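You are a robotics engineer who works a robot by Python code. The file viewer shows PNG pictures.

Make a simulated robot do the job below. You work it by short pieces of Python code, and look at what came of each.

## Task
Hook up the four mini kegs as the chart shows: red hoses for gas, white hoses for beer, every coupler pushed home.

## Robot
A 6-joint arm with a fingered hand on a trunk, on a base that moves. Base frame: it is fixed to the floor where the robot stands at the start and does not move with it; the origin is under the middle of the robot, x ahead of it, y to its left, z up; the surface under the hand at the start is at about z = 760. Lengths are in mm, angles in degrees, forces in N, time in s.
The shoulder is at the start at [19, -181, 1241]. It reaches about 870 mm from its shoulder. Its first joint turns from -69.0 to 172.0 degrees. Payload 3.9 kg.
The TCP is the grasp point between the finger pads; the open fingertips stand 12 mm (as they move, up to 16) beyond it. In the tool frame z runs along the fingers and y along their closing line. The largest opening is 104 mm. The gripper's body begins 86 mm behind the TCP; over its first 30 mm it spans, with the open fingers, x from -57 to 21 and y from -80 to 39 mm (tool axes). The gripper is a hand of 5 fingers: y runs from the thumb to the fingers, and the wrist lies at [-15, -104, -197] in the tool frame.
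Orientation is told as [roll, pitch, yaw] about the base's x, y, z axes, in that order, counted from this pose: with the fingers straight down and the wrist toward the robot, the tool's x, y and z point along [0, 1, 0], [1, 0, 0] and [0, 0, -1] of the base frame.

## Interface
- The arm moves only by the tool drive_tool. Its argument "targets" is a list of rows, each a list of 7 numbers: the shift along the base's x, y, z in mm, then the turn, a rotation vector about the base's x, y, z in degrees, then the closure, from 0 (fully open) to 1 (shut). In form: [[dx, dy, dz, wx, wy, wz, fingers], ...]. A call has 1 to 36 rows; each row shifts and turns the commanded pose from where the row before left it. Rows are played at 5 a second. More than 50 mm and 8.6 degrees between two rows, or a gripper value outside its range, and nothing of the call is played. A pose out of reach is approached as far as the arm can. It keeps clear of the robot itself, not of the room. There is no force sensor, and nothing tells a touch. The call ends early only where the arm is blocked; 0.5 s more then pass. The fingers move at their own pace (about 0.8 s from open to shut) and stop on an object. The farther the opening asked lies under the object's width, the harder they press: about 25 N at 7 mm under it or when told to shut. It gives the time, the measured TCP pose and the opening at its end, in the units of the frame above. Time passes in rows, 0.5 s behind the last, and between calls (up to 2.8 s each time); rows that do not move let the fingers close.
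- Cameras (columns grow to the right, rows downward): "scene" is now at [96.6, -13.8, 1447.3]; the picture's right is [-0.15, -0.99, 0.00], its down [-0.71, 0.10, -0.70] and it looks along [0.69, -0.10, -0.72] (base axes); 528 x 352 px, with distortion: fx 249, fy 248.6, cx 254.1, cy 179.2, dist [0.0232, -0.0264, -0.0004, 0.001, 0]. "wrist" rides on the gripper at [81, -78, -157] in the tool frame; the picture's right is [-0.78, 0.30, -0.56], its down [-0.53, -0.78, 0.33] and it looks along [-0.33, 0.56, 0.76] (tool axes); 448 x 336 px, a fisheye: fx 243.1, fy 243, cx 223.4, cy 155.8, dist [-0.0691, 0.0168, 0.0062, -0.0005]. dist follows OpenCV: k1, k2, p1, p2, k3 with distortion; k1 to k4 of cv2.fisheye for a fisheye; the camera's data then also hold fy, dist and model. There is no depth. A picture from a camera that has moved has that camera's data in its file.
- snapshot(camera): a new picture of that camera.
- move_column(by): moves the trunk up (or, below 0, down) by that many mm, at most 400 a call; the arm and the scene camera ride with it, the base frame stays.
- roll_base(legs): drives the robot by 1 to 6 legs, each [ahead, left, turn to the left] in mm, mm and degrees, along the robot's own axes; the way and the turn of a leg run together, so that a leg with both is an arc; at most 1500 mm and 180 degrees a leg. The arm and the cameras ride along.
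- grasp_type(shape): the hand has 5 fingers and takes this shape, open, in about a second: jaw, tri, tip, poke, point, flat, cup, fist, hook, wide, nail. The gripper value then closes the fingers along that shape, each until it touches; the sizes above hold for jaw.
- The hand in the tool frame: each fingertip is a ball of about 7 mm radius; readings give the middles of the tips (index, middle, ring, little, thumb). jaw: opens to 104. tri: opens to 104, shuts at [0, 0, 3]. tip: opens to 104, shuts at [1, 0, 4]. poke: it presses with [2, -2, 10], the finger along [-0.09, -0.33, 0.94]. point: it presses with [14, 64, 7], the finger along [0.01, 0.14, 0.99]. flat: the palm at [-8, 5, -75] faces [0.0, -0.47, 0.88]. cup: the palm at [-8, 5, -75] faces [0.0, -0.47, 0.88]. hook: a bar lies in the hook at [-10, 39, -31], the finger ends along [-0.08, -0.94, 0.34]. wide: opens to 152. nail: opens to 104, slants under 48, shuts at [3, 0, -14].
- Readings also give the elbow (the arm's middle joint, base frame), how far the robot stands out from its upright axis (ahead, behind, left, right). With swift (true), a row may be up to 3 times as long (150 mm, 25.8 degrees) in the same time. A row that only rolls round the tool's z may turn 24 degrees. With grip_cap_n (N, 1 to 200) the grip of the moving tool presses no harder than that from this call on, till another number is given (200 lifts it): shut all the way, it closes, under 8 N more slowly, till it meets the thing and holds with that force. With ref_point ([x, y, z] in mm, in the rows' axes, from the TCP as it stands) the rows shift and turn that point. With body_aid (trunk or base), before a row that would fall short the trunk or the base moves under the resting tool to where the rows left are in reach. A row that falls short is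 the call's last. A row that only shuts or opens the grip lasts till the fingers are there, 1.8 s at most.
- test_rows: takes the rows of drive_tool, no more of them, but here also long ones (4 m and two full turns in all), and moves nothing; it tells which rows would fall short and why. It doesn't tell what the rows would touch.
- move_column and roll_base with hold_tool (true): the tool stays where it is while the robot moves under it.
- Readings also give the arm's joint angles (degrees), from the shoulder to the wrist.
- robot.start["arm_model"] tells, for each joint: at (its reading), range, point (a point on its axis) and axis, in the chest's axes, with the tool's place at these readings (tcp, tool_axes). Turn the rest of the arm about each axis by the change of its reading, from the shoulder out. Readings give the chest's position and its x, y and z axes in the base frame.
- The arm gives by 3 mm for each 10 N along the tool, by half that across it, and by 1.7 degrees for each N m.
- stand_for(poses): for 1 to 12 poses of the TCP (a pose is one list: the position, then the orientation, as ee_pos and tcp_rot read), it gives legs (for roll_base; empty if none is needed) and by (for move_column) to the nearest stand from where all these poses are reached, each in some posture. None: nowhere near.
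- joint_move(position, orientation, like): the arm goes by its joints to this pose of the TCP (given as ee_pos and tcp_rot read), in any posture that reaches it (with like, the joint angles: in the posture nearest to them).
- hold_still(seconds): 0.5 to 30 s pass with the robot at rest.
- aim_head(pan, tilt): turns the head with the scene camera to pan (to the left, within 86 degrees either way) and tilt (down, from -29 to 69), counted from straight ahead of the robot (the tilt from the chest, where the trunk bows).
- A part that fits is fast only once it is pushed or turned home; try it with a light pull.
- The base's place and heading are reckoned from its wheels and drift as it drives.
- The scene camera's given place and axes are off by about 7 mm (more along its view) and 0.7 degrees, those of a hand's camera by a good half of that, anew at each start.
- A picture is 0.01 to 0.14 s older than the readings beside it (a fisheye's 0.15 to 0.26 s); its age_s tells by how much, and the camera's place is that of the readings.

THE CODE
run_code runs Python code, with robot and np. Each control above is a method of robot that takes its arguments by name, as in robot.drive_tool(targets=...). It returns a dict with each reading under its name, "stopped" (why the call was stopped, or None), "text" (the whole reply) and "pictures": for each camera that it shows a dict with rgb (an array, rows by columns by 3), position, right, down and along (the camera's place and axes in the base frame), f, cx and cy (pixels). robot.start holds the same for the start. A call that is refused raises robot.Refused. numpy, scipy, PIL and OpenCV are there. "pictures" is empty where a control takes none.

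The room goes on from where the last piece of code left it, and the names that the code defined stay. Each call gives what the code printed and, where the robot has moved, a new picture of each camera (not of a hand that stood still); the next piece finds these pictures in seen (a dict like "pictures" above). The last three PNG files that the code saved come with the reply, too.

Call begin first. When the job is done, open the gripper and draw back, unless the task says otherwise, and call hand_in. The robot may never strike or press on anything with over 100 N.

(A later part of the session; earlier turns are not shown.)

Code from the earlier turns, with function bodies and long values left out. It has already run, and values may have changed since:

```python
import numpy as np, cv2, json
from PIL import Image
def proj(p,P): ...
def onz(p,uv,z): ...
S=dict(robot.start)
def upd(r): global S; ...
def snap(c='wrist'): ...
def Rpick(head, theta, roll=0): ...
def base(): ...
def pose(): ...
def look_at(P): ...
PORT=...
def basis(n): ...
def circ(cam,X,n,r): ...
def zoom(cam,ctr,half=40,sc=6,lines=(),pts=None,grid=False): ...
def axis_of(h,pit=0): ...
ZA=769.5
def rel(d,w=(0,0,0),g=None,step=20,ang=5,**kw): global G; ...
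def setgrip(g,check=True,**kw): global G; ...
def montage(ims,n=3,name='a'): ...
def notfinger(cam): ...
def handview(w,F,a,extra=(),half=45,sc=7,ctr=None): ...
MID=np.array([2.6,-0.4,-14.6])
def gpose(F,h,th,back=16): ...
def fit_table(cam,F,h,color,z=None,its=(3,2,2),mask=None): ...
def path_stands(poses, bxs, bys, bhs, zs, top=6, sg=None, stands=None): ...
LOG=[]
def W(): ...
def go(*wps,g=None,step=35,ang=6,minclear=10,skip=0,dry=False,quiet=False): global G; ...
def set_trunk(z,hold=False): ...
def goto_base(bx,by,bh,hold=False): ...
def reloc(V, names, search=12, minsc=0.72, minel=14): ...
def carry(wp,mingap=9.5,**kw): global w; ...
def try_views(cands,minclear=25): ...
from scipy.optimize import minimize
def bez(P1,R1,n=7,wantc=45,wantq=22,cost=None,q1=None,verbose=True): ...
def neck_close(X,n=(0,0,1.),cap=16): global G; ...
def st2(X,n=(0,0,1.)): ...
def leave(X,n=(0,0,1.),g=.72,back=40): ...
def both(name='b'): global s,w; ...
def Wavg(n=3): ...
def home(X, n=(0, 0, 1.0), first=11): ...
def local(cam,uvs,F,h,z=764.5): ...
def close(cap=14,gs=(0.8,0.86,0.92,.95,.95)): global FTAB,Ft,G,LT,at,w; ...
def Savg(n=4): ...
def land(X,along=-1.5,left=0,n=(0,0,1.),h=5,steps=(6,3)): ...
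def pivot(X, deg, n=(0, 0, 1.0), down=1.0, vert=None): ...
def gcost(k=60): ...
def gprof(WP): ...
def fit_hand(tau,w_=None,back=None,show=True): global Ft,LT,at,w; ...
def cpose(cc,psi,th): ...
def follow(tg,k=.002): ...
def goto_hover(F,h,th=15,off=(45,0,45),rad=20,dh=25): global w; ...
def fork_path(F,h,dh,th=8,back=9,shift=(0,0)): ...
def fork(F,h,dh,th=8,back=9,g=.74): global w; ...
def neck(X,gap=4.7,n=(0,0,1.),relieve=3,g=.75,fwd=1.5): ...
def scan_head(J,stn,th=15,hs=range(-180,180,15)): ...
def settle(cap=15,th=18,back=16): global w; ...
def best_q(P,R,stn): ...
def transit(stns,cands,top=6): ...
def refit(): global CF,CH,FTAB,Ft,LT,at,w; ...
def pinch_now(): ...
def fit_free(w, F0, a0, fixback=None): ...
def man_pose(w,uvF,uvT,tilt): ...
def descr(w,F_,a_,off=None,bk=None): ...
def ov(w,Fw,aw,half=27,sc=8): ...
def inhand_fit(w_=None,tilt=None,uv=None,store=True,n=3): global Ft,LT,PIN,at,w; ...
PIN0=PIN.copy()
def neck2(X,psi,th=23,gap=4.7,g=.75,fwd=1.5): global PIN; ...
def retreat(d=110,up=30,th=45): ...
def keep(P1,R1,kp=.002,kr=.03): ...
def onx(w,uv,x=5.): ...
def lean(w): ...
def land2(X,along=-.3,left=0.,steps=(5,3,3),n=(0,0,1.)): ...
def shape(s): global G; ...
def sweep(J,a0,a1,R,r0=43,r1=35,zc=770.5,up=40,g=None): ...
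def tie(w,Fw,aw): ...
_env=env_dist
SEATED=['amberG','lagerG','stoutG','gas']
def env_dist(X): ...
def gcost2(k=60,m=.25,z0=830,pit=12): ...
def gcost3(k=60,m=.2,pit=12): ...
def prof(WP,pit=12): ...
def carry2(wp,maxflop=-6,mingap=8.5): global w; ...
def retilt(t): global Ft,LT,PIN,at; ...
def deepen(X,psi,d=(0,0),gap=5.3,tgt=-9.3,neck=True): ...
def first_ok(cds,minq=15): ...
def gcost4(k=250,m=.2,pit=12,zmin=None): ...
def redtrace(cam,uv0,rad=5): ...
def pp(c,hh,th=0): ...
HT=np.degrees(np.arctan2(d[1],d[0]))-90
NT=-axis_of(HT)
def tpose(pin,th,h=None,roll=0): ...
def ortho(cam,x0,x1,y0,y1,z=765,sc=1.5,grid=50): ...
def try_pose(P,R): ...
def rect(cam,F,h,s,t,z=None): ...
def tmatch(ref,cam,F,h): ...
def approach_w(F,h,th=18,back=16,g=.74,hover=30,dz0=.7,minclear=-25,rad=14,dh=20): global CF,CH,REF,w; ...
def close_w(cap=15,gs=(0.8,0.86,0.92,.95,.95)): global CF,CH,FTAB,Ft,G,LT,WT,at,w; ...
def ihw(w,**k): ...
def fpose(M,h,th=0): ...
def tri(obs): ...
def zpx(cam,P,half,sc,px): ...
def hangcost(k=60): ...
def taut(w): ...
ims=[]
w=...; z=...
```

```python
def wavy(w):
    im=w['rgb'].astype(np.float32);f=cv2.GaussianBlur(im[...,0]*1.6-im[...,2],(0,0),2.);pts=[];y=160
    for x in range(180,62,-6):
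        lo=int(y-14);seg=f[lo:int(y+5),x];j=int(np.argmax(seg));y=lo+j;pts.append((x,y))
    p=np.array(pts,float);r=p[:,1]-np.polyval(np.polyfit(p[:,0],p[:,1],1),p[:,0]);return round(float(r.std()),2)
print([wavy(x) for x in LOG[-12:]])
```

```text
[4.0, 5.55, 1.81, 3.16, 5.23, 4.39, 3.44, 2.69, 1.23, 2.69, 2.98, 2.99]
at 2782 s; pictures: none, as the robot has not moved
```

```python
ims=[]
for i in range(14):
    z+=12
    go(cpose((935 if z<1590 else 935-(z-1590)*.7,-142,z),-15,-10),step=6,ang=4,quiet=True);w=W();t=wavy(w);t0=t
    for k in range(3):
        if t>=2: break
        upd(robot.hold_still(seconds=2));w=W();t=wavy(w)
    print(z,S['finger_gap'],t0,t);ims.append(w['rgb'][:240,:260])
    if S['finger_gap']<10.8 or t<2 or z>1650: break
montage(ims,6)
```

```text
1547 11.8 1.26 2.6
1559 11.8 1.25 3.17
1571 11.8 1.04 2.53
1583 11.8 3.31 3.31
1595 11.8 0.48 2.92
1607 11.8 0.52 3.16
1619 11.8 0.91 3.42
1631 11.8 1.51 3.88
1643 11.7 4.16 4.16
1655 11.7 3.03 3.03
at 2832 s; pictures: scene, wrist, a.png
```

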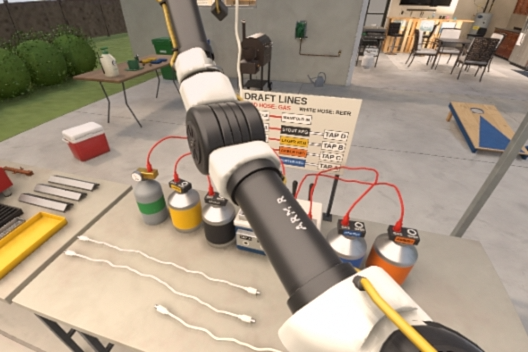

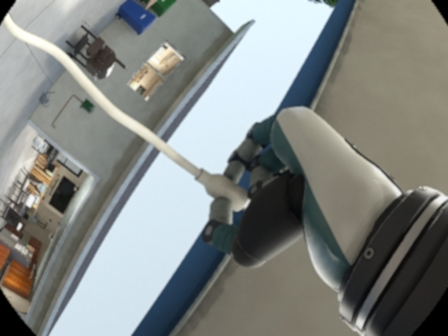

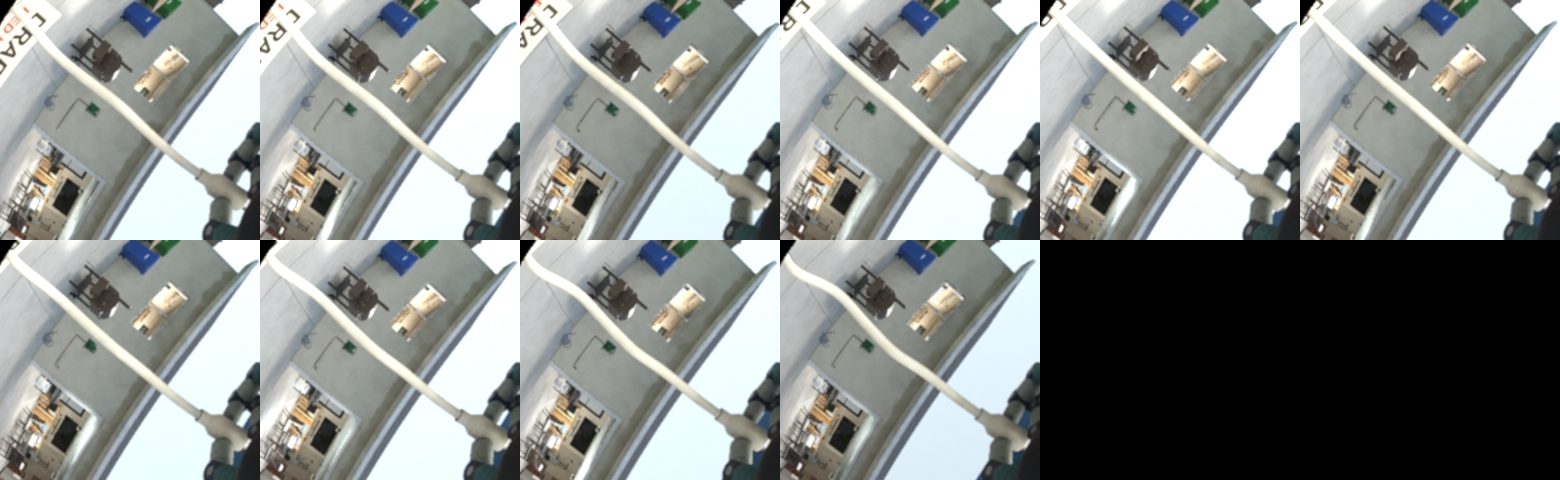

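```python
ims=[]
for c in [(865,-140,1680),(820,-140,1690),(760,-140,1690)]:
    go(cpose(c,-18,-12),step=8,ang=4,quiet=True);w=W();print(S['finger_gap'],wavy(w));ims.append(w['rgb'][:240,:260])
montage(ims,3);look_at([800,-160,950])
```

```text
11.8 2.62
11.8 3.03
11.8 3.08
at 2841 s; pictures: scene, wrist, a.png
```

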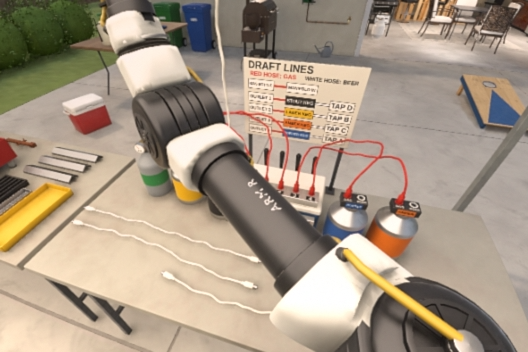

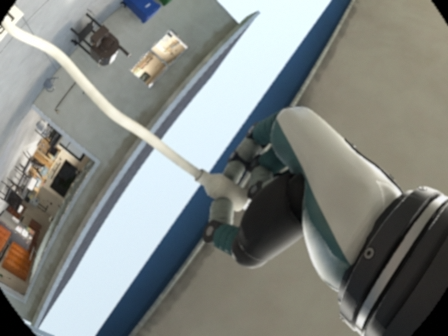

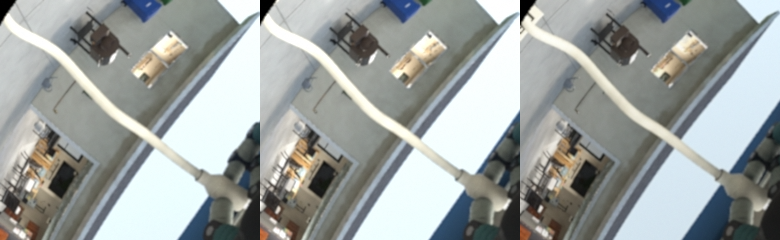

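```python
go(cpose((730,-160,1640),-20,-10),cpose((725,-190,1560),-22,-8),step=12,ang=4,quiet=True);upd(robot.hold_still(seconds=2))
for c in [((720,-300,1420),-35,-5),((700,-330,1330),-40,0),((700,-350,1200),-40,0)]: print(try_pose(*cpose(*c)))
look_at([740,-200,900]);print(S['finger_gap'])
```

```text
(np.float64(33.47760062238174), array([ 43.5026709 ,  14.49867168,   0.        , 115.52239938,
       -56.39287849, -83.55711802, -70.57070971]))
(np.float64(27.84334213170817), array([ 28.38958459,  14.65557892,   0.        , 121.15665787,
       -61.51505572, -87.74580034, -58.01659876]))
(np.float64(29.678324190059), array([  4.3625974 ,  17.84864714,   0.        , 119.32167581,
       -64.32032139, -82.92273571, -32.39537303]))
11.8
at 2848 s; pictures: scene, wrist
```

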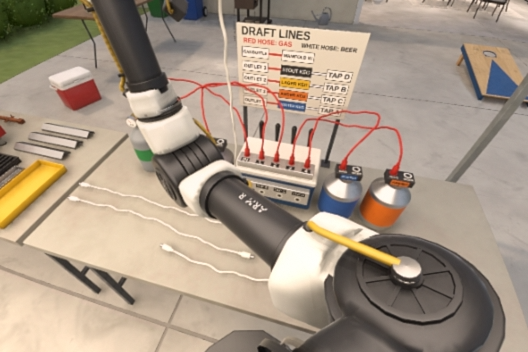

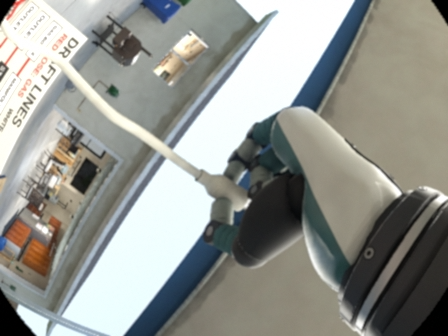

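```python
go(cpose((735,-170,1525),-22,-8),step=10,quiet=True);upd(robot.hold_still(seconds=1))
go(cpose((732,-205,1495),-25,-6),cpose((722,-270,1440),-32,-5),cpose((715,-310,1380),-36,-2),step=10,ang=4,quiet=True)
x,y,h=base();goto_base(x-5,y-110,h)
P=pose()[0]+pose()[1]@PIN0;print(P,S['finger_gap'])
go(cpose((700,-440,1260),-38,0),step=14,ang=4,quiet=True)
look_at([740,-350,850])
```

```text
base [132.9, -601.2, 68.3] None []
[ 709.87853263 -417.91270055 1380.84120945] 11.6
at 2863 s; pictures: scene, wrist
```

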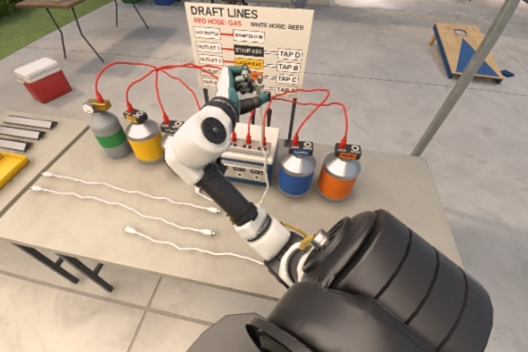

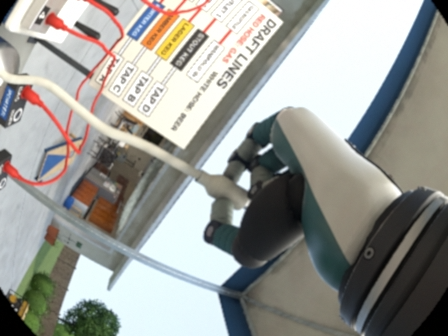

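```python
go(cpose((698,-450,1200),-40,2),step=14,ang=4,quiet=True)
x,y,h=base();goto_base(x-15,y-130,h);print(pose()[0]+pose()[1]@PIN0)
go(cpose((680,-590,1110),-45,6),step=14,ang=4,quiet=True)
x,y,h=base();goto_base(x-15,y-130,h);print(pose()[0]+pose()[1]@PIN0,S['finger_gap'])
look_at([700,-500,800]);s=snap('scene')
montage([ortho(s,420,900,-1080,0,sc=1.6)],1)
for M in [(620,-900,ZA+20),(610,-940,ZA+20)]: print(try_pose(*fpose(M,-97)))
```

```text
base [121.5, -726.3, 68.4] None []
[ 680.83203602 -577.07578231 1199.66257371]
base [108.1, -854.5, 68.1] None []
[ 665.38646076 -721.27460699 1111.37893841] 11.6
(np.float64(26.244822596920436), array([-44.7551774 ,  35.21534689,   0.        , 102.91197836,
       -14.00079472, -60.23386072, 107.79125782]))
(np.float64(18.254368175433022), array([-52.74563182,  38.17040184,   0.        , 103.53663673,
       -16.36097395, -56.03964488, 115.62345221]))
at 2875 s; pictures: scene, wrist, a.png
```

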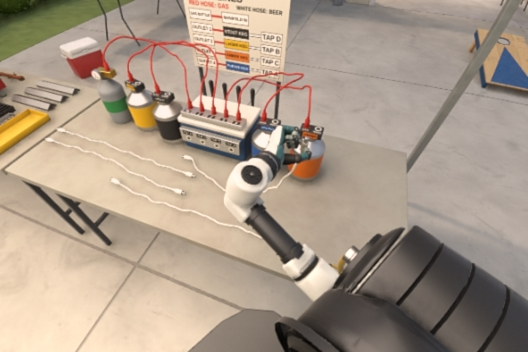

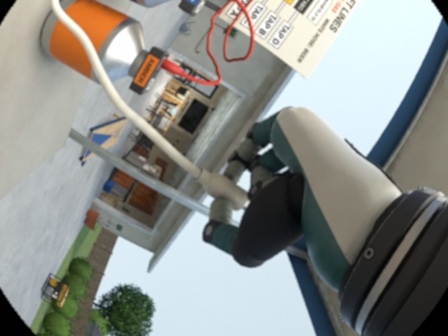

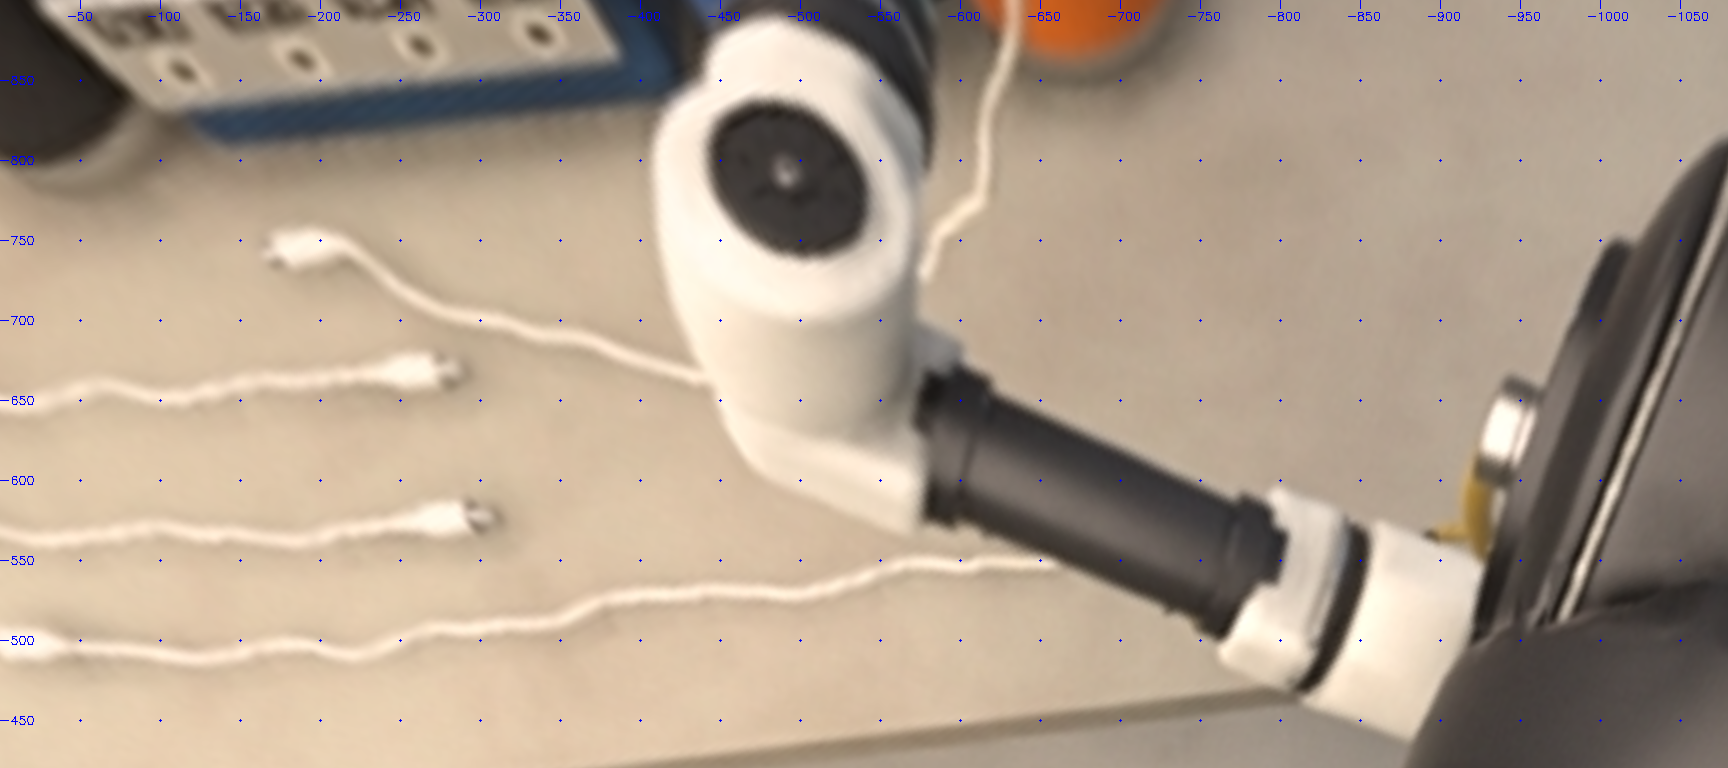

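```python
print(onz(s,[(408,160),(407,225)],761))
x,y,h=base();goto_base(x-5,y-70,h)
p=fpose((625,-880,ZA+25),-97);q1=try_pose(*p)[1]
ANC=np.array([720,-300,775.]);hc=hangcost()
fo=follow(np.array([pose()[0],[645,-830,950],p[0]]))
WP=bez(*p,n=6,q1=q1,cost=lambda p,r:fo(p,r)+hc(p,r)*.3,verbose=True)
```

```text
[[ 1183.54082277 -1059.95661902   761.        ]
 [  833.4923486  -1093.19326234   761.        ]]
base [99.9, -925.8, 68.3] None []
bez clear 24.0 qual 30.0
   [ 665. -808. 1068.] x [-0.1   0.43 -0.9 ] z [ 0.65 -0.66 -0.39] [-4, 16, 0, 111, -61, -87, 7] 208.0 [33.]
   [ 657. -817. 1015.] x [-0.09  0.7  -0.71] z [ 0.55 -0.56 -0.62] [-8, 17, 0, 111, -55, -89, 29] 203.0 [31.]
   [ 648. -830.  959.] x [-0.04  0.86 -0.5 ] z [ 0.43 -0.44 -0.79] [-12, 18, 0, 109, -48, -90, 50] 192.0 [30.]
   [ 641. -846.  900.] x [ 0.03  0.95 -0.31] z [ 0.3  -0.31 -0.9 ] [-17, 20, 0, 107, -38, -88, 68] 137.0 [32.]
   [ 633. -863.  839.] x [ 0.09  0.98 -0.15] z [ 0.16 -0.17 -0.97] [-22, 23, 0, 103, -27, -81, 83] 80.0 [39.]
   [ 623. -880.  779.] x [0.12 0.99 0.  ] z [-0.  0. -1.] [-27, 27, 0, 99, -14, -69, 94] 24.0 [44.]
at 2878 s; pictures: scene, wrist
```

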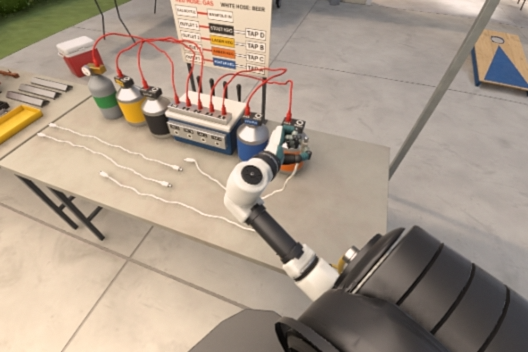

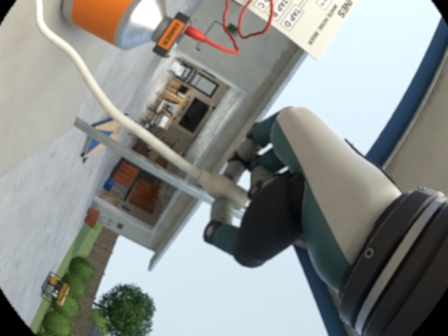

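```python
ims=carry(WP,mingap=9.5,minclear=-5)
print(try_pose(*fpose((612,-990,ZA+20),-95)))
go(fpose((612,-985,ZA+20),-95),step=14,minclear=-5,quiet=True)
look_at([700,-500,800]);s=snap('scene')
montage([ortho(s,420,900,-1130,0,sc=1.6)],1)
```

```text
[ 665. -809. 1067.] 11.7 [[3.7, 11.7, -13.7], [2.0, -13.2, -16.3]]
[ 657. -817. 1016.] 11.7 [[3.7, 11.7, -13.7], [2.0, -13.2, -16.3]]
[ 649. -830.  959.] 11.7 [[3.7, 11.7, -13.7], [3.7, -13.7, -16.1]]
[ 641. -845.  901.] 11.6 [[3.7, 11.7, -13.7], [2.5, -12.7, -16.4]]
[ 632. -863.  839.] 11.6 [[3.7, 11.7, -13.7], [2.5, -12.7, -16.4]]
[ 625. -883.  779.] 11.6 [[3.7, 11.7, -13.7], [2.5, -12.7, -16.4]]
(np.float64(21.648299867474464), array([-49.35170013,  38.04757816,   0.        , 102.72821873,
       -14.85569664, -56.2820883 , 111.47698661]))
at 2894 s; pictures: scene, wrist, a.png
```

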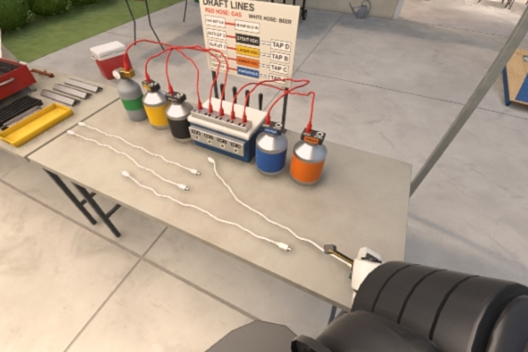

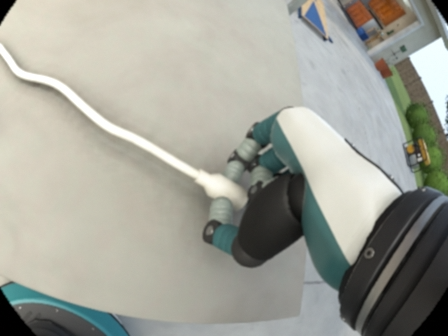

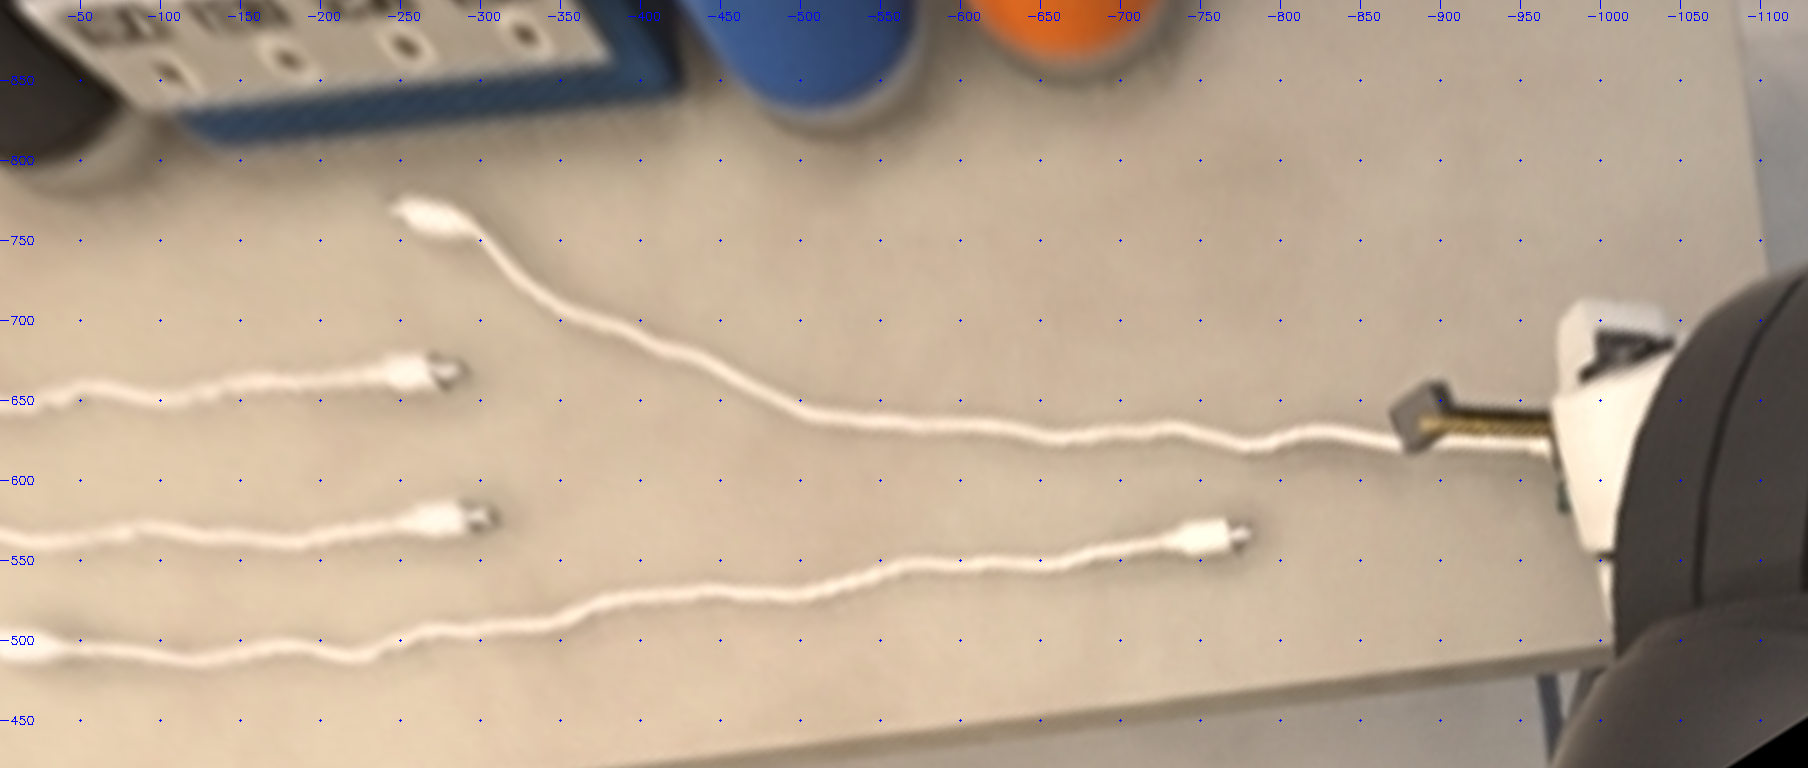

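```python
x,y,h=base();goto_base(x-8,y-70,h);print(pose()[0]+pose()[1]@MID)
s=snap('scene');im=ortho(s,420,900,-1130,0,sc=1.6)
montage([im],1)
```

```text
base [94.8, -994.5, 68.3] None []
[  604.25110346 -1054.25212669   790.99611581]
at 2897 s; pictures: scene, wrist, a.png
```

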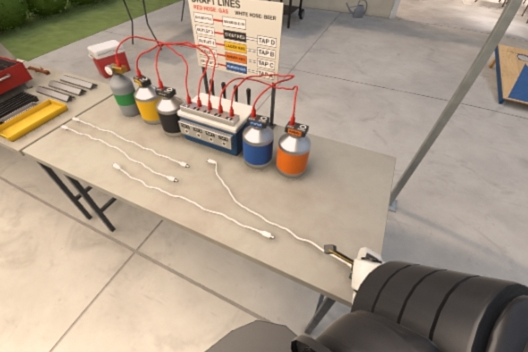

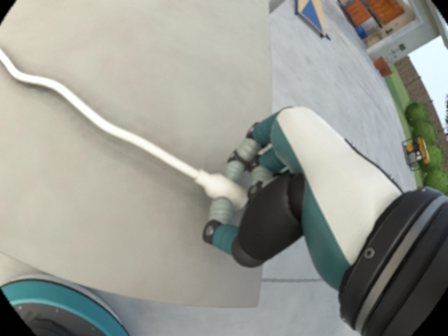

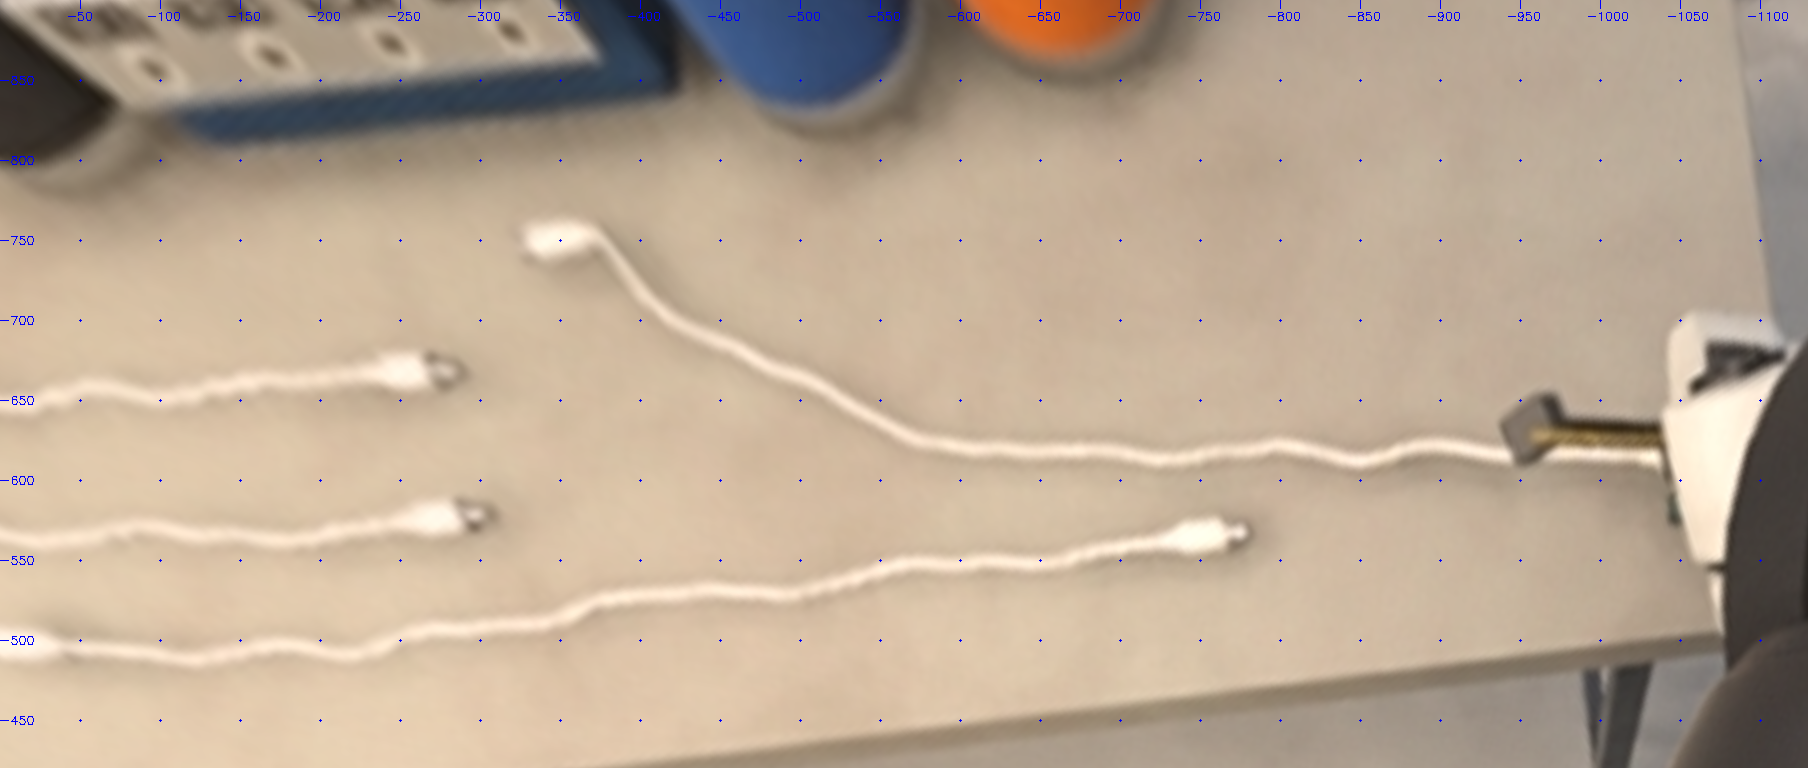

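```python
w=W();M=w['P']+w['R']@MID;rel([0,0,ZA+2-M[2]],step=8);setgrip(.66);rel([0,0,50],step=20);w=W();im=w['rgb']
R=Rpick(75,12);P=np.array([640,-800,930.]);r=try_pose(P,R);print(r)
go(*bez(P,R,n=4,q1=r[1],cost=keep(P,R),verbose=False),quiet=True)
Image.fromarray(im).save('a.png')
X=PORT['tapC']
seg=[gpose(np.array([740,-400,ZA]),70,10),gpose(np.array([680,-400,ZA]),70,22),gpose(np.array([700,-380,ZA]),100,22),tpose(X+NT*110,20),tpose(X+NT*20,20)]
r=path_stands(seg,[50,100,150,190],[-300,-200,-100,0,100],[0,15,30,45],[1240,1290,1340],top=8,sg=-1)
```

```text
(np.float64(27.349048171487937), array([ -3.50581959,  23.03525164,   0.        , 109.57445345,
       -13.42524827, -92.65095183,  89.32795658]))
bez clear 70.0 qual 14.0
(31, (100, -100, 15, 1240), [18, 26, 0, 72, 15, -53, 34], [39, 6, 0, 54, -35, -79, 107])
(30, (150, -100, 15, 1290), [9, 25, 0, 73, 12, -46, 37], [28, 5, 0, 60, -36, -77, 110])
(29, (150, 0, 15, 1290), [10, 36, 0, 64, 30, -40, 26], [25, 16, 0, 62, -25, -73, 106])
(29, (150, 0, 15, 1240), [5, 41, 0, 76, 31, -46, 34], [26, 18, 0, 72, -22, -82, 102])
(29, (150, 0, 0, 1240), [29, 21, 0, 62, 21, -52, 13], [39, 1, 0, 54, -37, -72, 97])
(28, (190, 0, 0, 1240), [19, 24, 0, 74, 22, -54, 17], [31, 0, 0, 68, -36, -76, 94])
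(28, (150, -100, 15, 1240), [6, 29, 0, 85, 15, -55, 41], [29, 5, 0, 71, -35, -85, 104])
(28, (100, -200, 30, 1290), [3, 29, 0, 76, 5, -48, 58], [31, 11, 0, 55, -32, -82, 120])
at 2904 s; pictures: scene, wrist, a.png
```

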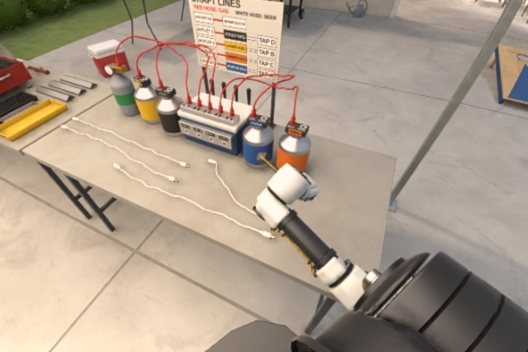

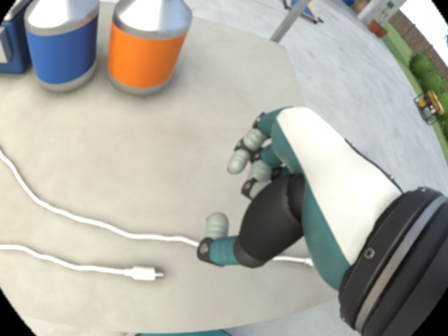

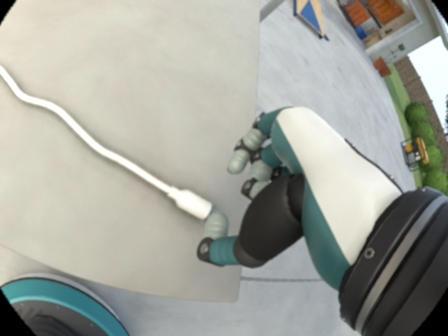

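```python
goto_base(130,-50,17);set_trunk(1280);print(pose()[0]);look_at([750,-330,800])
R=Rpick(55,15);P=np.array([680,-400,860.]);r=try_pose(P,R);print(r)
go(*bez(P,R,n=4,q1=r[1],cost=keep(P,R),verbose=False),quiet=True);w=W()
montage([ortho(w,560,850,-560,-200,z=768,sc=3)],1)
```

```text
base [145.7, -64.0, 16.4] None []
trunk 1280.3 None []
[ 634.  -376.   871.7]
(np.float64(39.058639891354886), array([-11.81656363,  44.60151123,   0.        , 106.10650263,
        13.21948924, -61.45809207,  75.8099132 ]))
bez clear 89.0 qual 27.0
at 2919 s; pictures: scene, wrist, a.png
```

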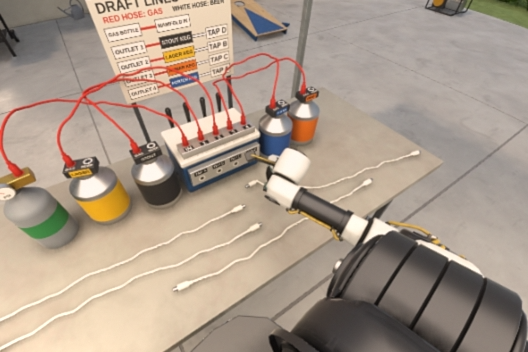

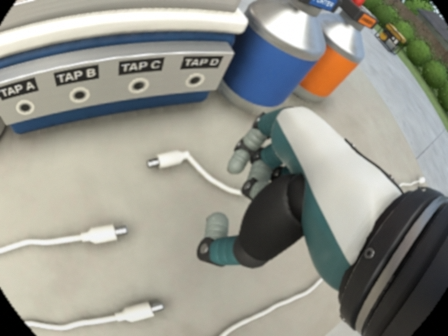

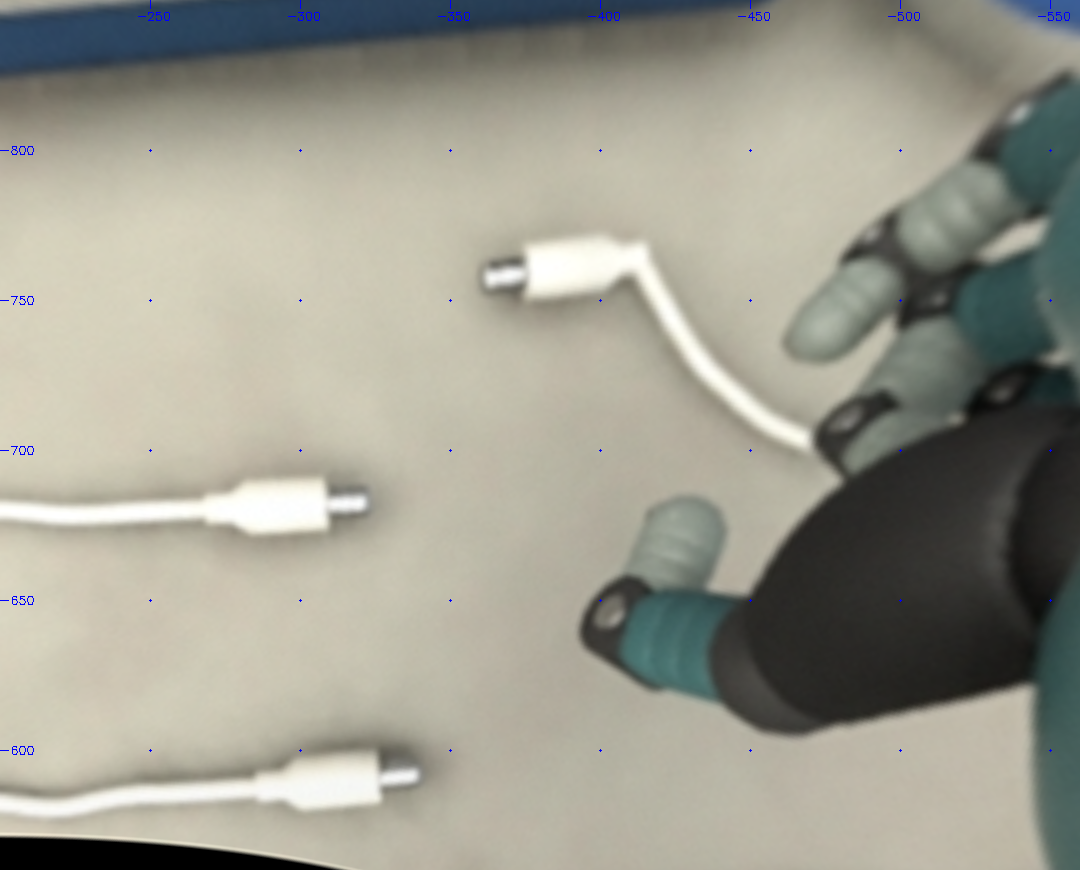

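```python
V=[w]
V+=try_views([(np.array([690,-300,850.]),Rpick(25,25)),(np.array([700,-430,840.]),Rpick(30,25)),(np.array([690,-380,800.]),Rpick(20,30))],minclear=15)
montage([zoom(v,proj(v,PORT['tapC'])[0],60,4,[circ(v,PORT['tap'+k],NT,11.5) for k in 'ABCD']) for v in V],4)
```

```text
at 2925 s; pictures: scene, wrist, a.png
```

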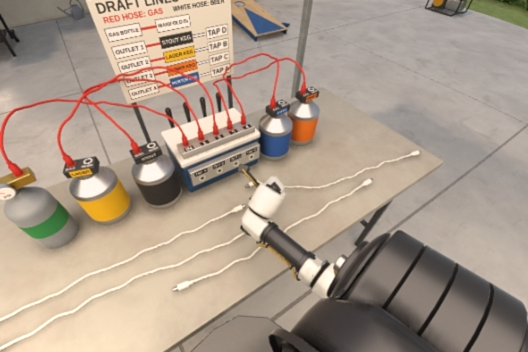

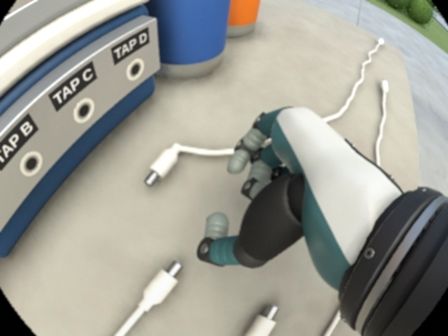

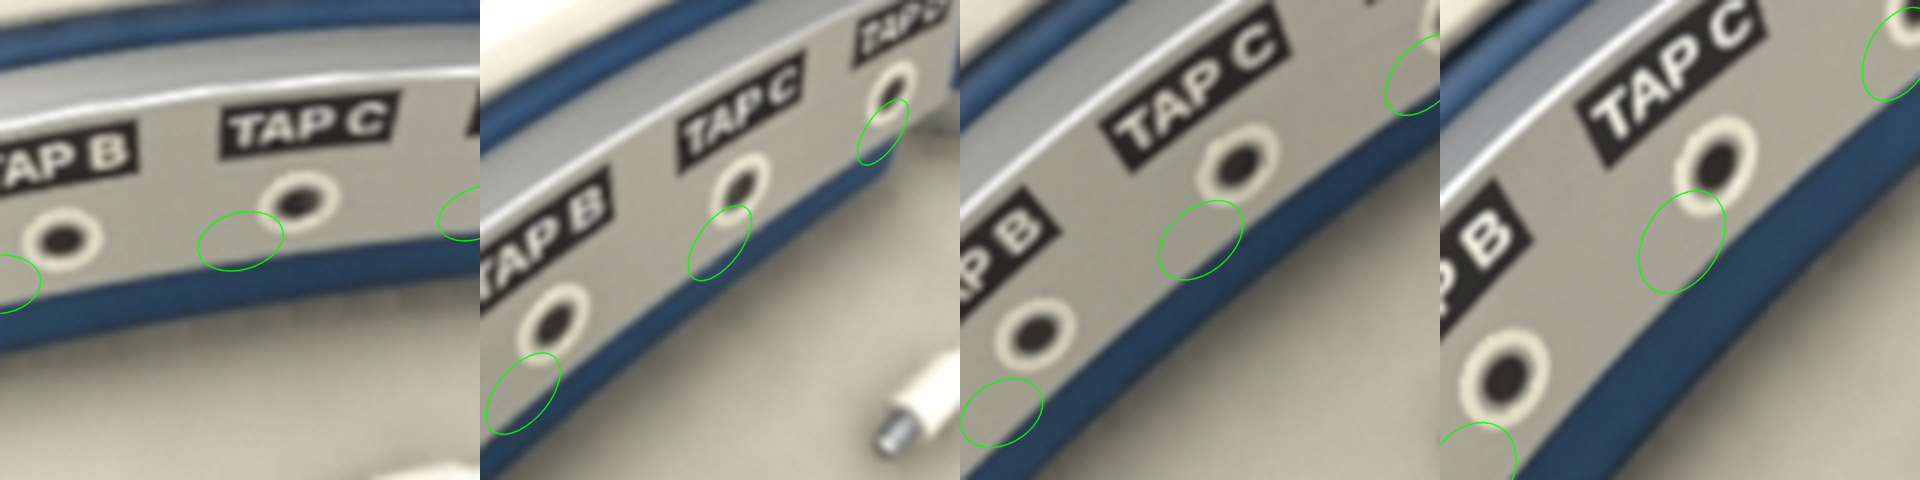

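```python
rect_c=rect
def rect(p,X,n,half,res):
    g=np.arange(-half,half+1e-6,res);a,b=np.meshgrid(g,g);u,v=basis(n)
    uv=proj(p,np.array(X)+a.reshape(-1,1)*u+b.reshape(-1,1)*v).astype(np.float32)
    return cv2.remap(p['rgb'],uv[:,0].reshape(a.shape),uv[:,1].reshape(a.shape),cv2.INTER_CUBIC)
def tmatch(ref,cam,F,h):
    s=np.arange(-16,20,.5);t=np.arange(-11,11.1,.5);T,m0=rect_c(*ref,s,t)
    def f(x):
        I,m=rect_c(cam,np.r_[x[:2],ZA],x[2],s,t);m=m&m0;a=T[m]-T[m].mean();b=I[m]-I[m].mean()
        return -(a@b)/np.sqrt((a@a)*(b@b))
    best=min([np.r_[F[:2]+axis_of(h)[:2]*i+axis_of(h+90)[:2]*j,h+k] for i in (-4,-2,0,2,4) for j in (-4,-2,0,2,4) for k in (-6,0,6)],key=f)
    o=minimize(f,best,method='Nelder-Mead',options=dict(initial_simplex=best+np.r_[np.zeros((1,3)),np.diag([.8,.8,2.5])],xatol=.05,fatol=1e-4))
    return np.r_[o.x[:2],ZA],o.x[2],-o.fun
TAPS=['tapA','tapB','tapC','tapD']
def upd_taps():
    global HT,NT
    d=PORT['tapA']-PORT['tapD'];HT=np.degrees(np.arctan2(d[1],d[0]))-90;NT=-axis_of(HT)
for k in PORT: PORT[k]=PORT[k]+[13,-13,0]
reloc(V,TAPS,search=12,minsc=.6);reloc(V,TAPS,search=5,minsc=.6);upd_taps();print(HT,[PORT[k].round(1) for k in TAPS])
montage([zoom(v,proj(v,PORT['tapC'])[0],40,6,[circ(v,PORT['tap'+k],NT,r) for k in 'ABCD' for r in (11.5,5.5)]) for v in V],4)
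```

```text
reloc [-0.26 -3.62 -0.32  0.16] n 14 rms 0.37 ['tapA', 'tapB', 'tapC', 'tapD']
reloc [ 0.   -0.   -0.01  0.  ] n 14 rms 0.37 ['tapA', 'tapB', 'tapC', 'tapD']
5.219011881302293 [array([ 804. , -220.1,  841.8]), array([ 810., -286.,  842.]), array([ 816. , -352.1,  842.1]), array([ 822. , -417.9,  842.5])]
at 2925 s; pictures: a.png
```

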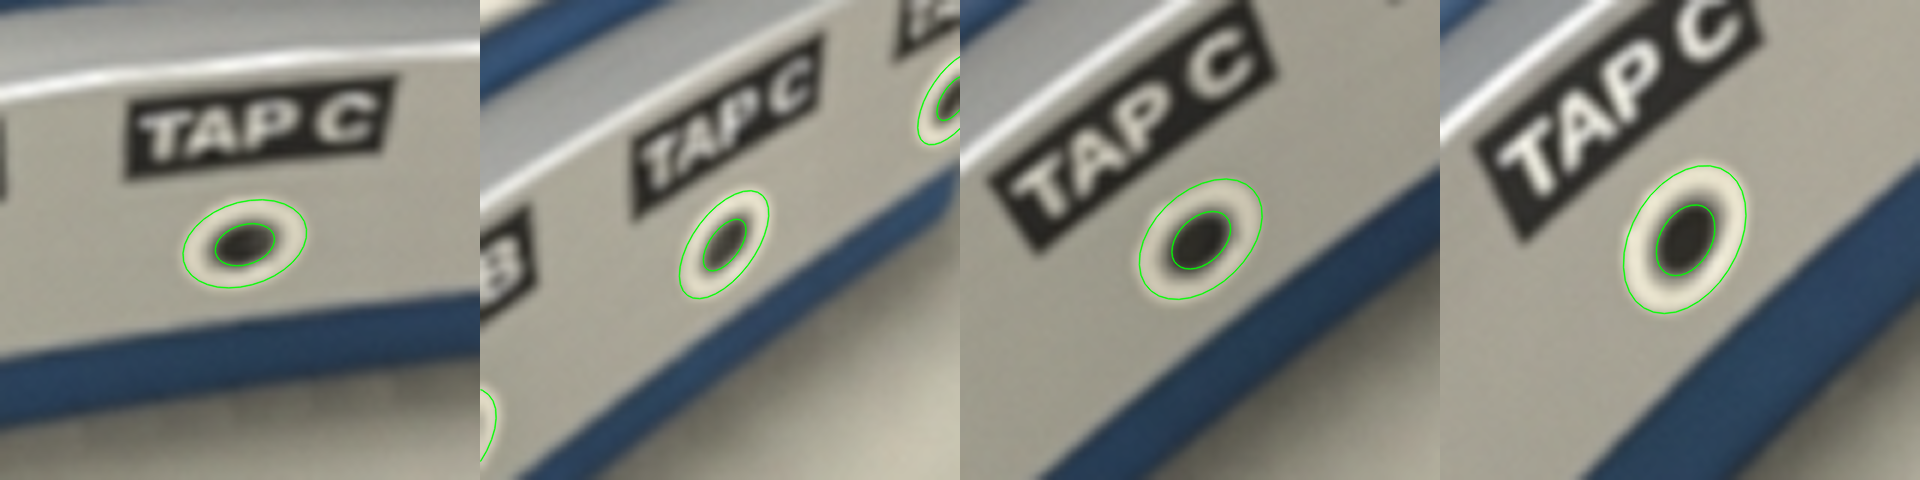

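```python
def env_dist(X):
    X=np.atleast_2d(X);off=np.r_[PORT['tapB'][:2]-[798,-271],0];D=_env(X-off)
    for k in SEATED:
        p=PORT[k]
        if k.startswith('tap'):
            t=np.clip((X-p)@NT,0,60);D['c_'+k]=np.linalg.norm(X-p-t[:,None]*NT,axis=1)-9
        else: D['c_'+k]=np.hypot(np.hypot(X[:,0]-p[0],X[:,1]-p[1]),np.maximum(X[:,2]-p[2]-75,0)+np.maximum(p[2]-X[:,2],0))-9
    return D
setgrip(.72);R=Rpick(35,15)
M=np.array([742,-426,769.]);go((M+[0,0,25]-R@MID,R),minclear=-10,quiet=True,step=25)
w=W();im0=ortho(w,640,820,-500,-300,sc=3)
rel(M-w['R']@MID-w['P'],step=8);w=W();print(w['P']+w['R']@MID)
rel([-22,28,0],(0,0,12),step=8);rel([-26,14,0],(0,0,18),step=8);rel([5,-3,0]);rel([0,0,35],step=12);rel([-10,-45,20])
w=W();montage([im0,ortho(w,640,820,-500,-300,sc=3)],2)
```

```text
[ 742.56254246 -425.31210668  768.80607211]
at 2936 s; pictures: scene, wrist, a.png
```

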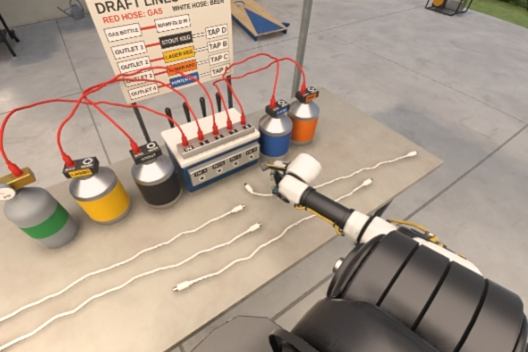

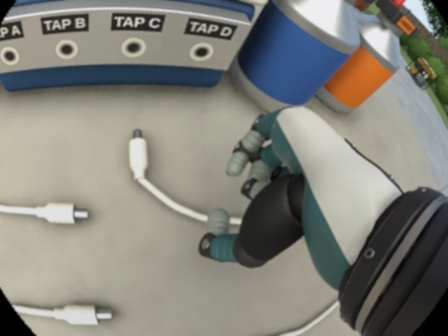

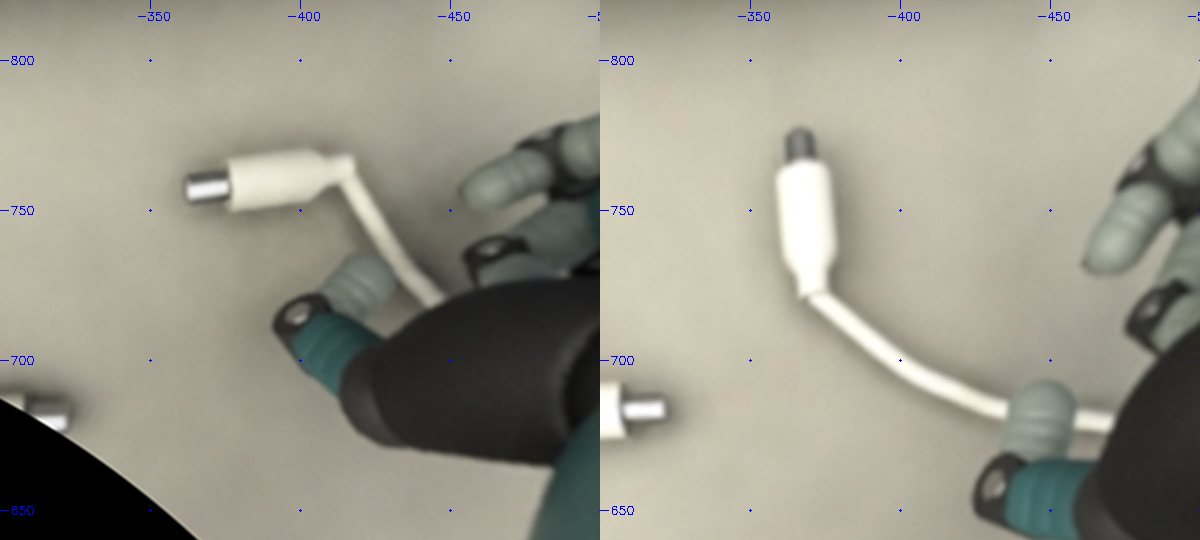

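```python
F=np.array([764,-367.5,ZA]);h=3
Pg,Rg=gpose(F,h,22,16);go((Pg+[-10,0,35],Rg),minclear=5,step=25)
ims,ok=approach_w(F,h,th=22,rad=8,dh=12);print(ok)
if ok: ims.append(close_w(17))
montage(ims,4)
```

```text
go 11 {'ok': True, 'margin': 36, 'clear': (34, 'table', 2), 'dq': 7, 'q': [17, 13, 0, 69, -29, -75, 113]}
  fit [ 771.1 -364.5  769.5] 11.6 0.58 0.33
poor fit
False
at 2941 s; pictures: scene, wrist, a.png
```

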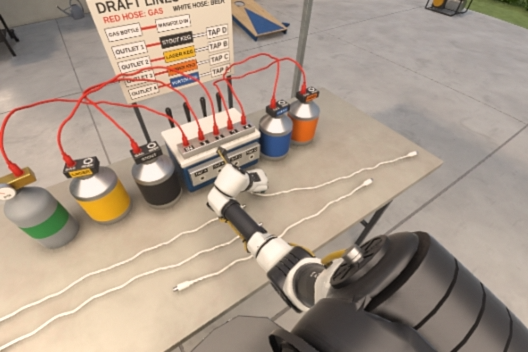

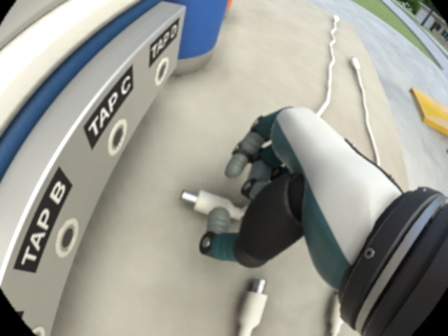

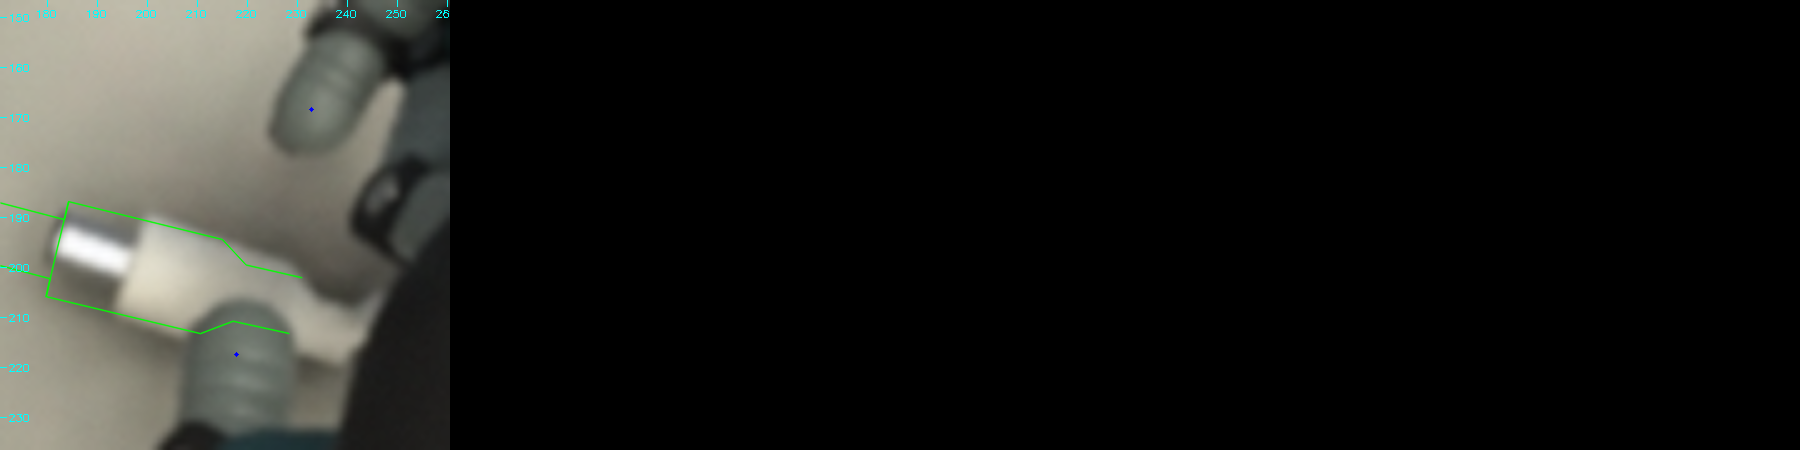

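```python
Fw=WT['P']+WT['R']@FTAB[0];aw=WT['R']@FTAB[1];REF0=(WT,np.r_[Fw[:2],ZA],np.degrees(np.arctan2(aw[1],aw[0])))
def find_w(cam,F,h,rad=8,dh=12):
    best=(-9,)
    s=np.arange(-16,20,.7);t=np.arange(-11,11.1,.7);T,m0=rect_c(*REF0,s,t)
    for i in np.arange(-rad,rad+.1,2):
        for j in np.arange(-rad,rad+.1,2):
            for k in np.arange(-dh,dh+.1,6):
                Fx=np.r_[F[:2],ZA]+axis_of(h)*i+axis_of(h+90)*j;I,m=rect_c(cam,Fx,h+k,s,t);m=m&m0
                if m.sum()<500: continue
                a=T[m]-T[m].mean();b=I[m]-I[m].mean();c=(a@b)/np.sqrt((a@a)*(b@b))
                if c>best[0]: best=(c,Fx,h+k)
    F1,h1,sc=tmatch(REF0,cam,best[1],best[2])
    F2,h2,rms,wm=fit_table(cam,F1,h1,'w',its=(1.5,1.5,1.5),mask=notfinger(cam))
    print('  find_w',F1.round(1),round(h1,1),round(sc,2),'->',F2.round(1),round(h2,1),round(rms,2),round(wm,2))
    if rms<.33 and wm>.5 and np.linalg.norm(F2-F1)<2: return F2,h2,sc
    return F1,h1,sc
F,h,sc=find_w(w,np.array([764,-367.5,ZA]),3)
montage([handview(w,F,axis_of(h),sc=7)],1)
```

```text
find_w [ 758.9 -367.5  769.5] 5.0 0.93 -> [ 759.  -367.8  769.5] 6.9 0.39 0.59
at 2941 s; pictures: a.png
```

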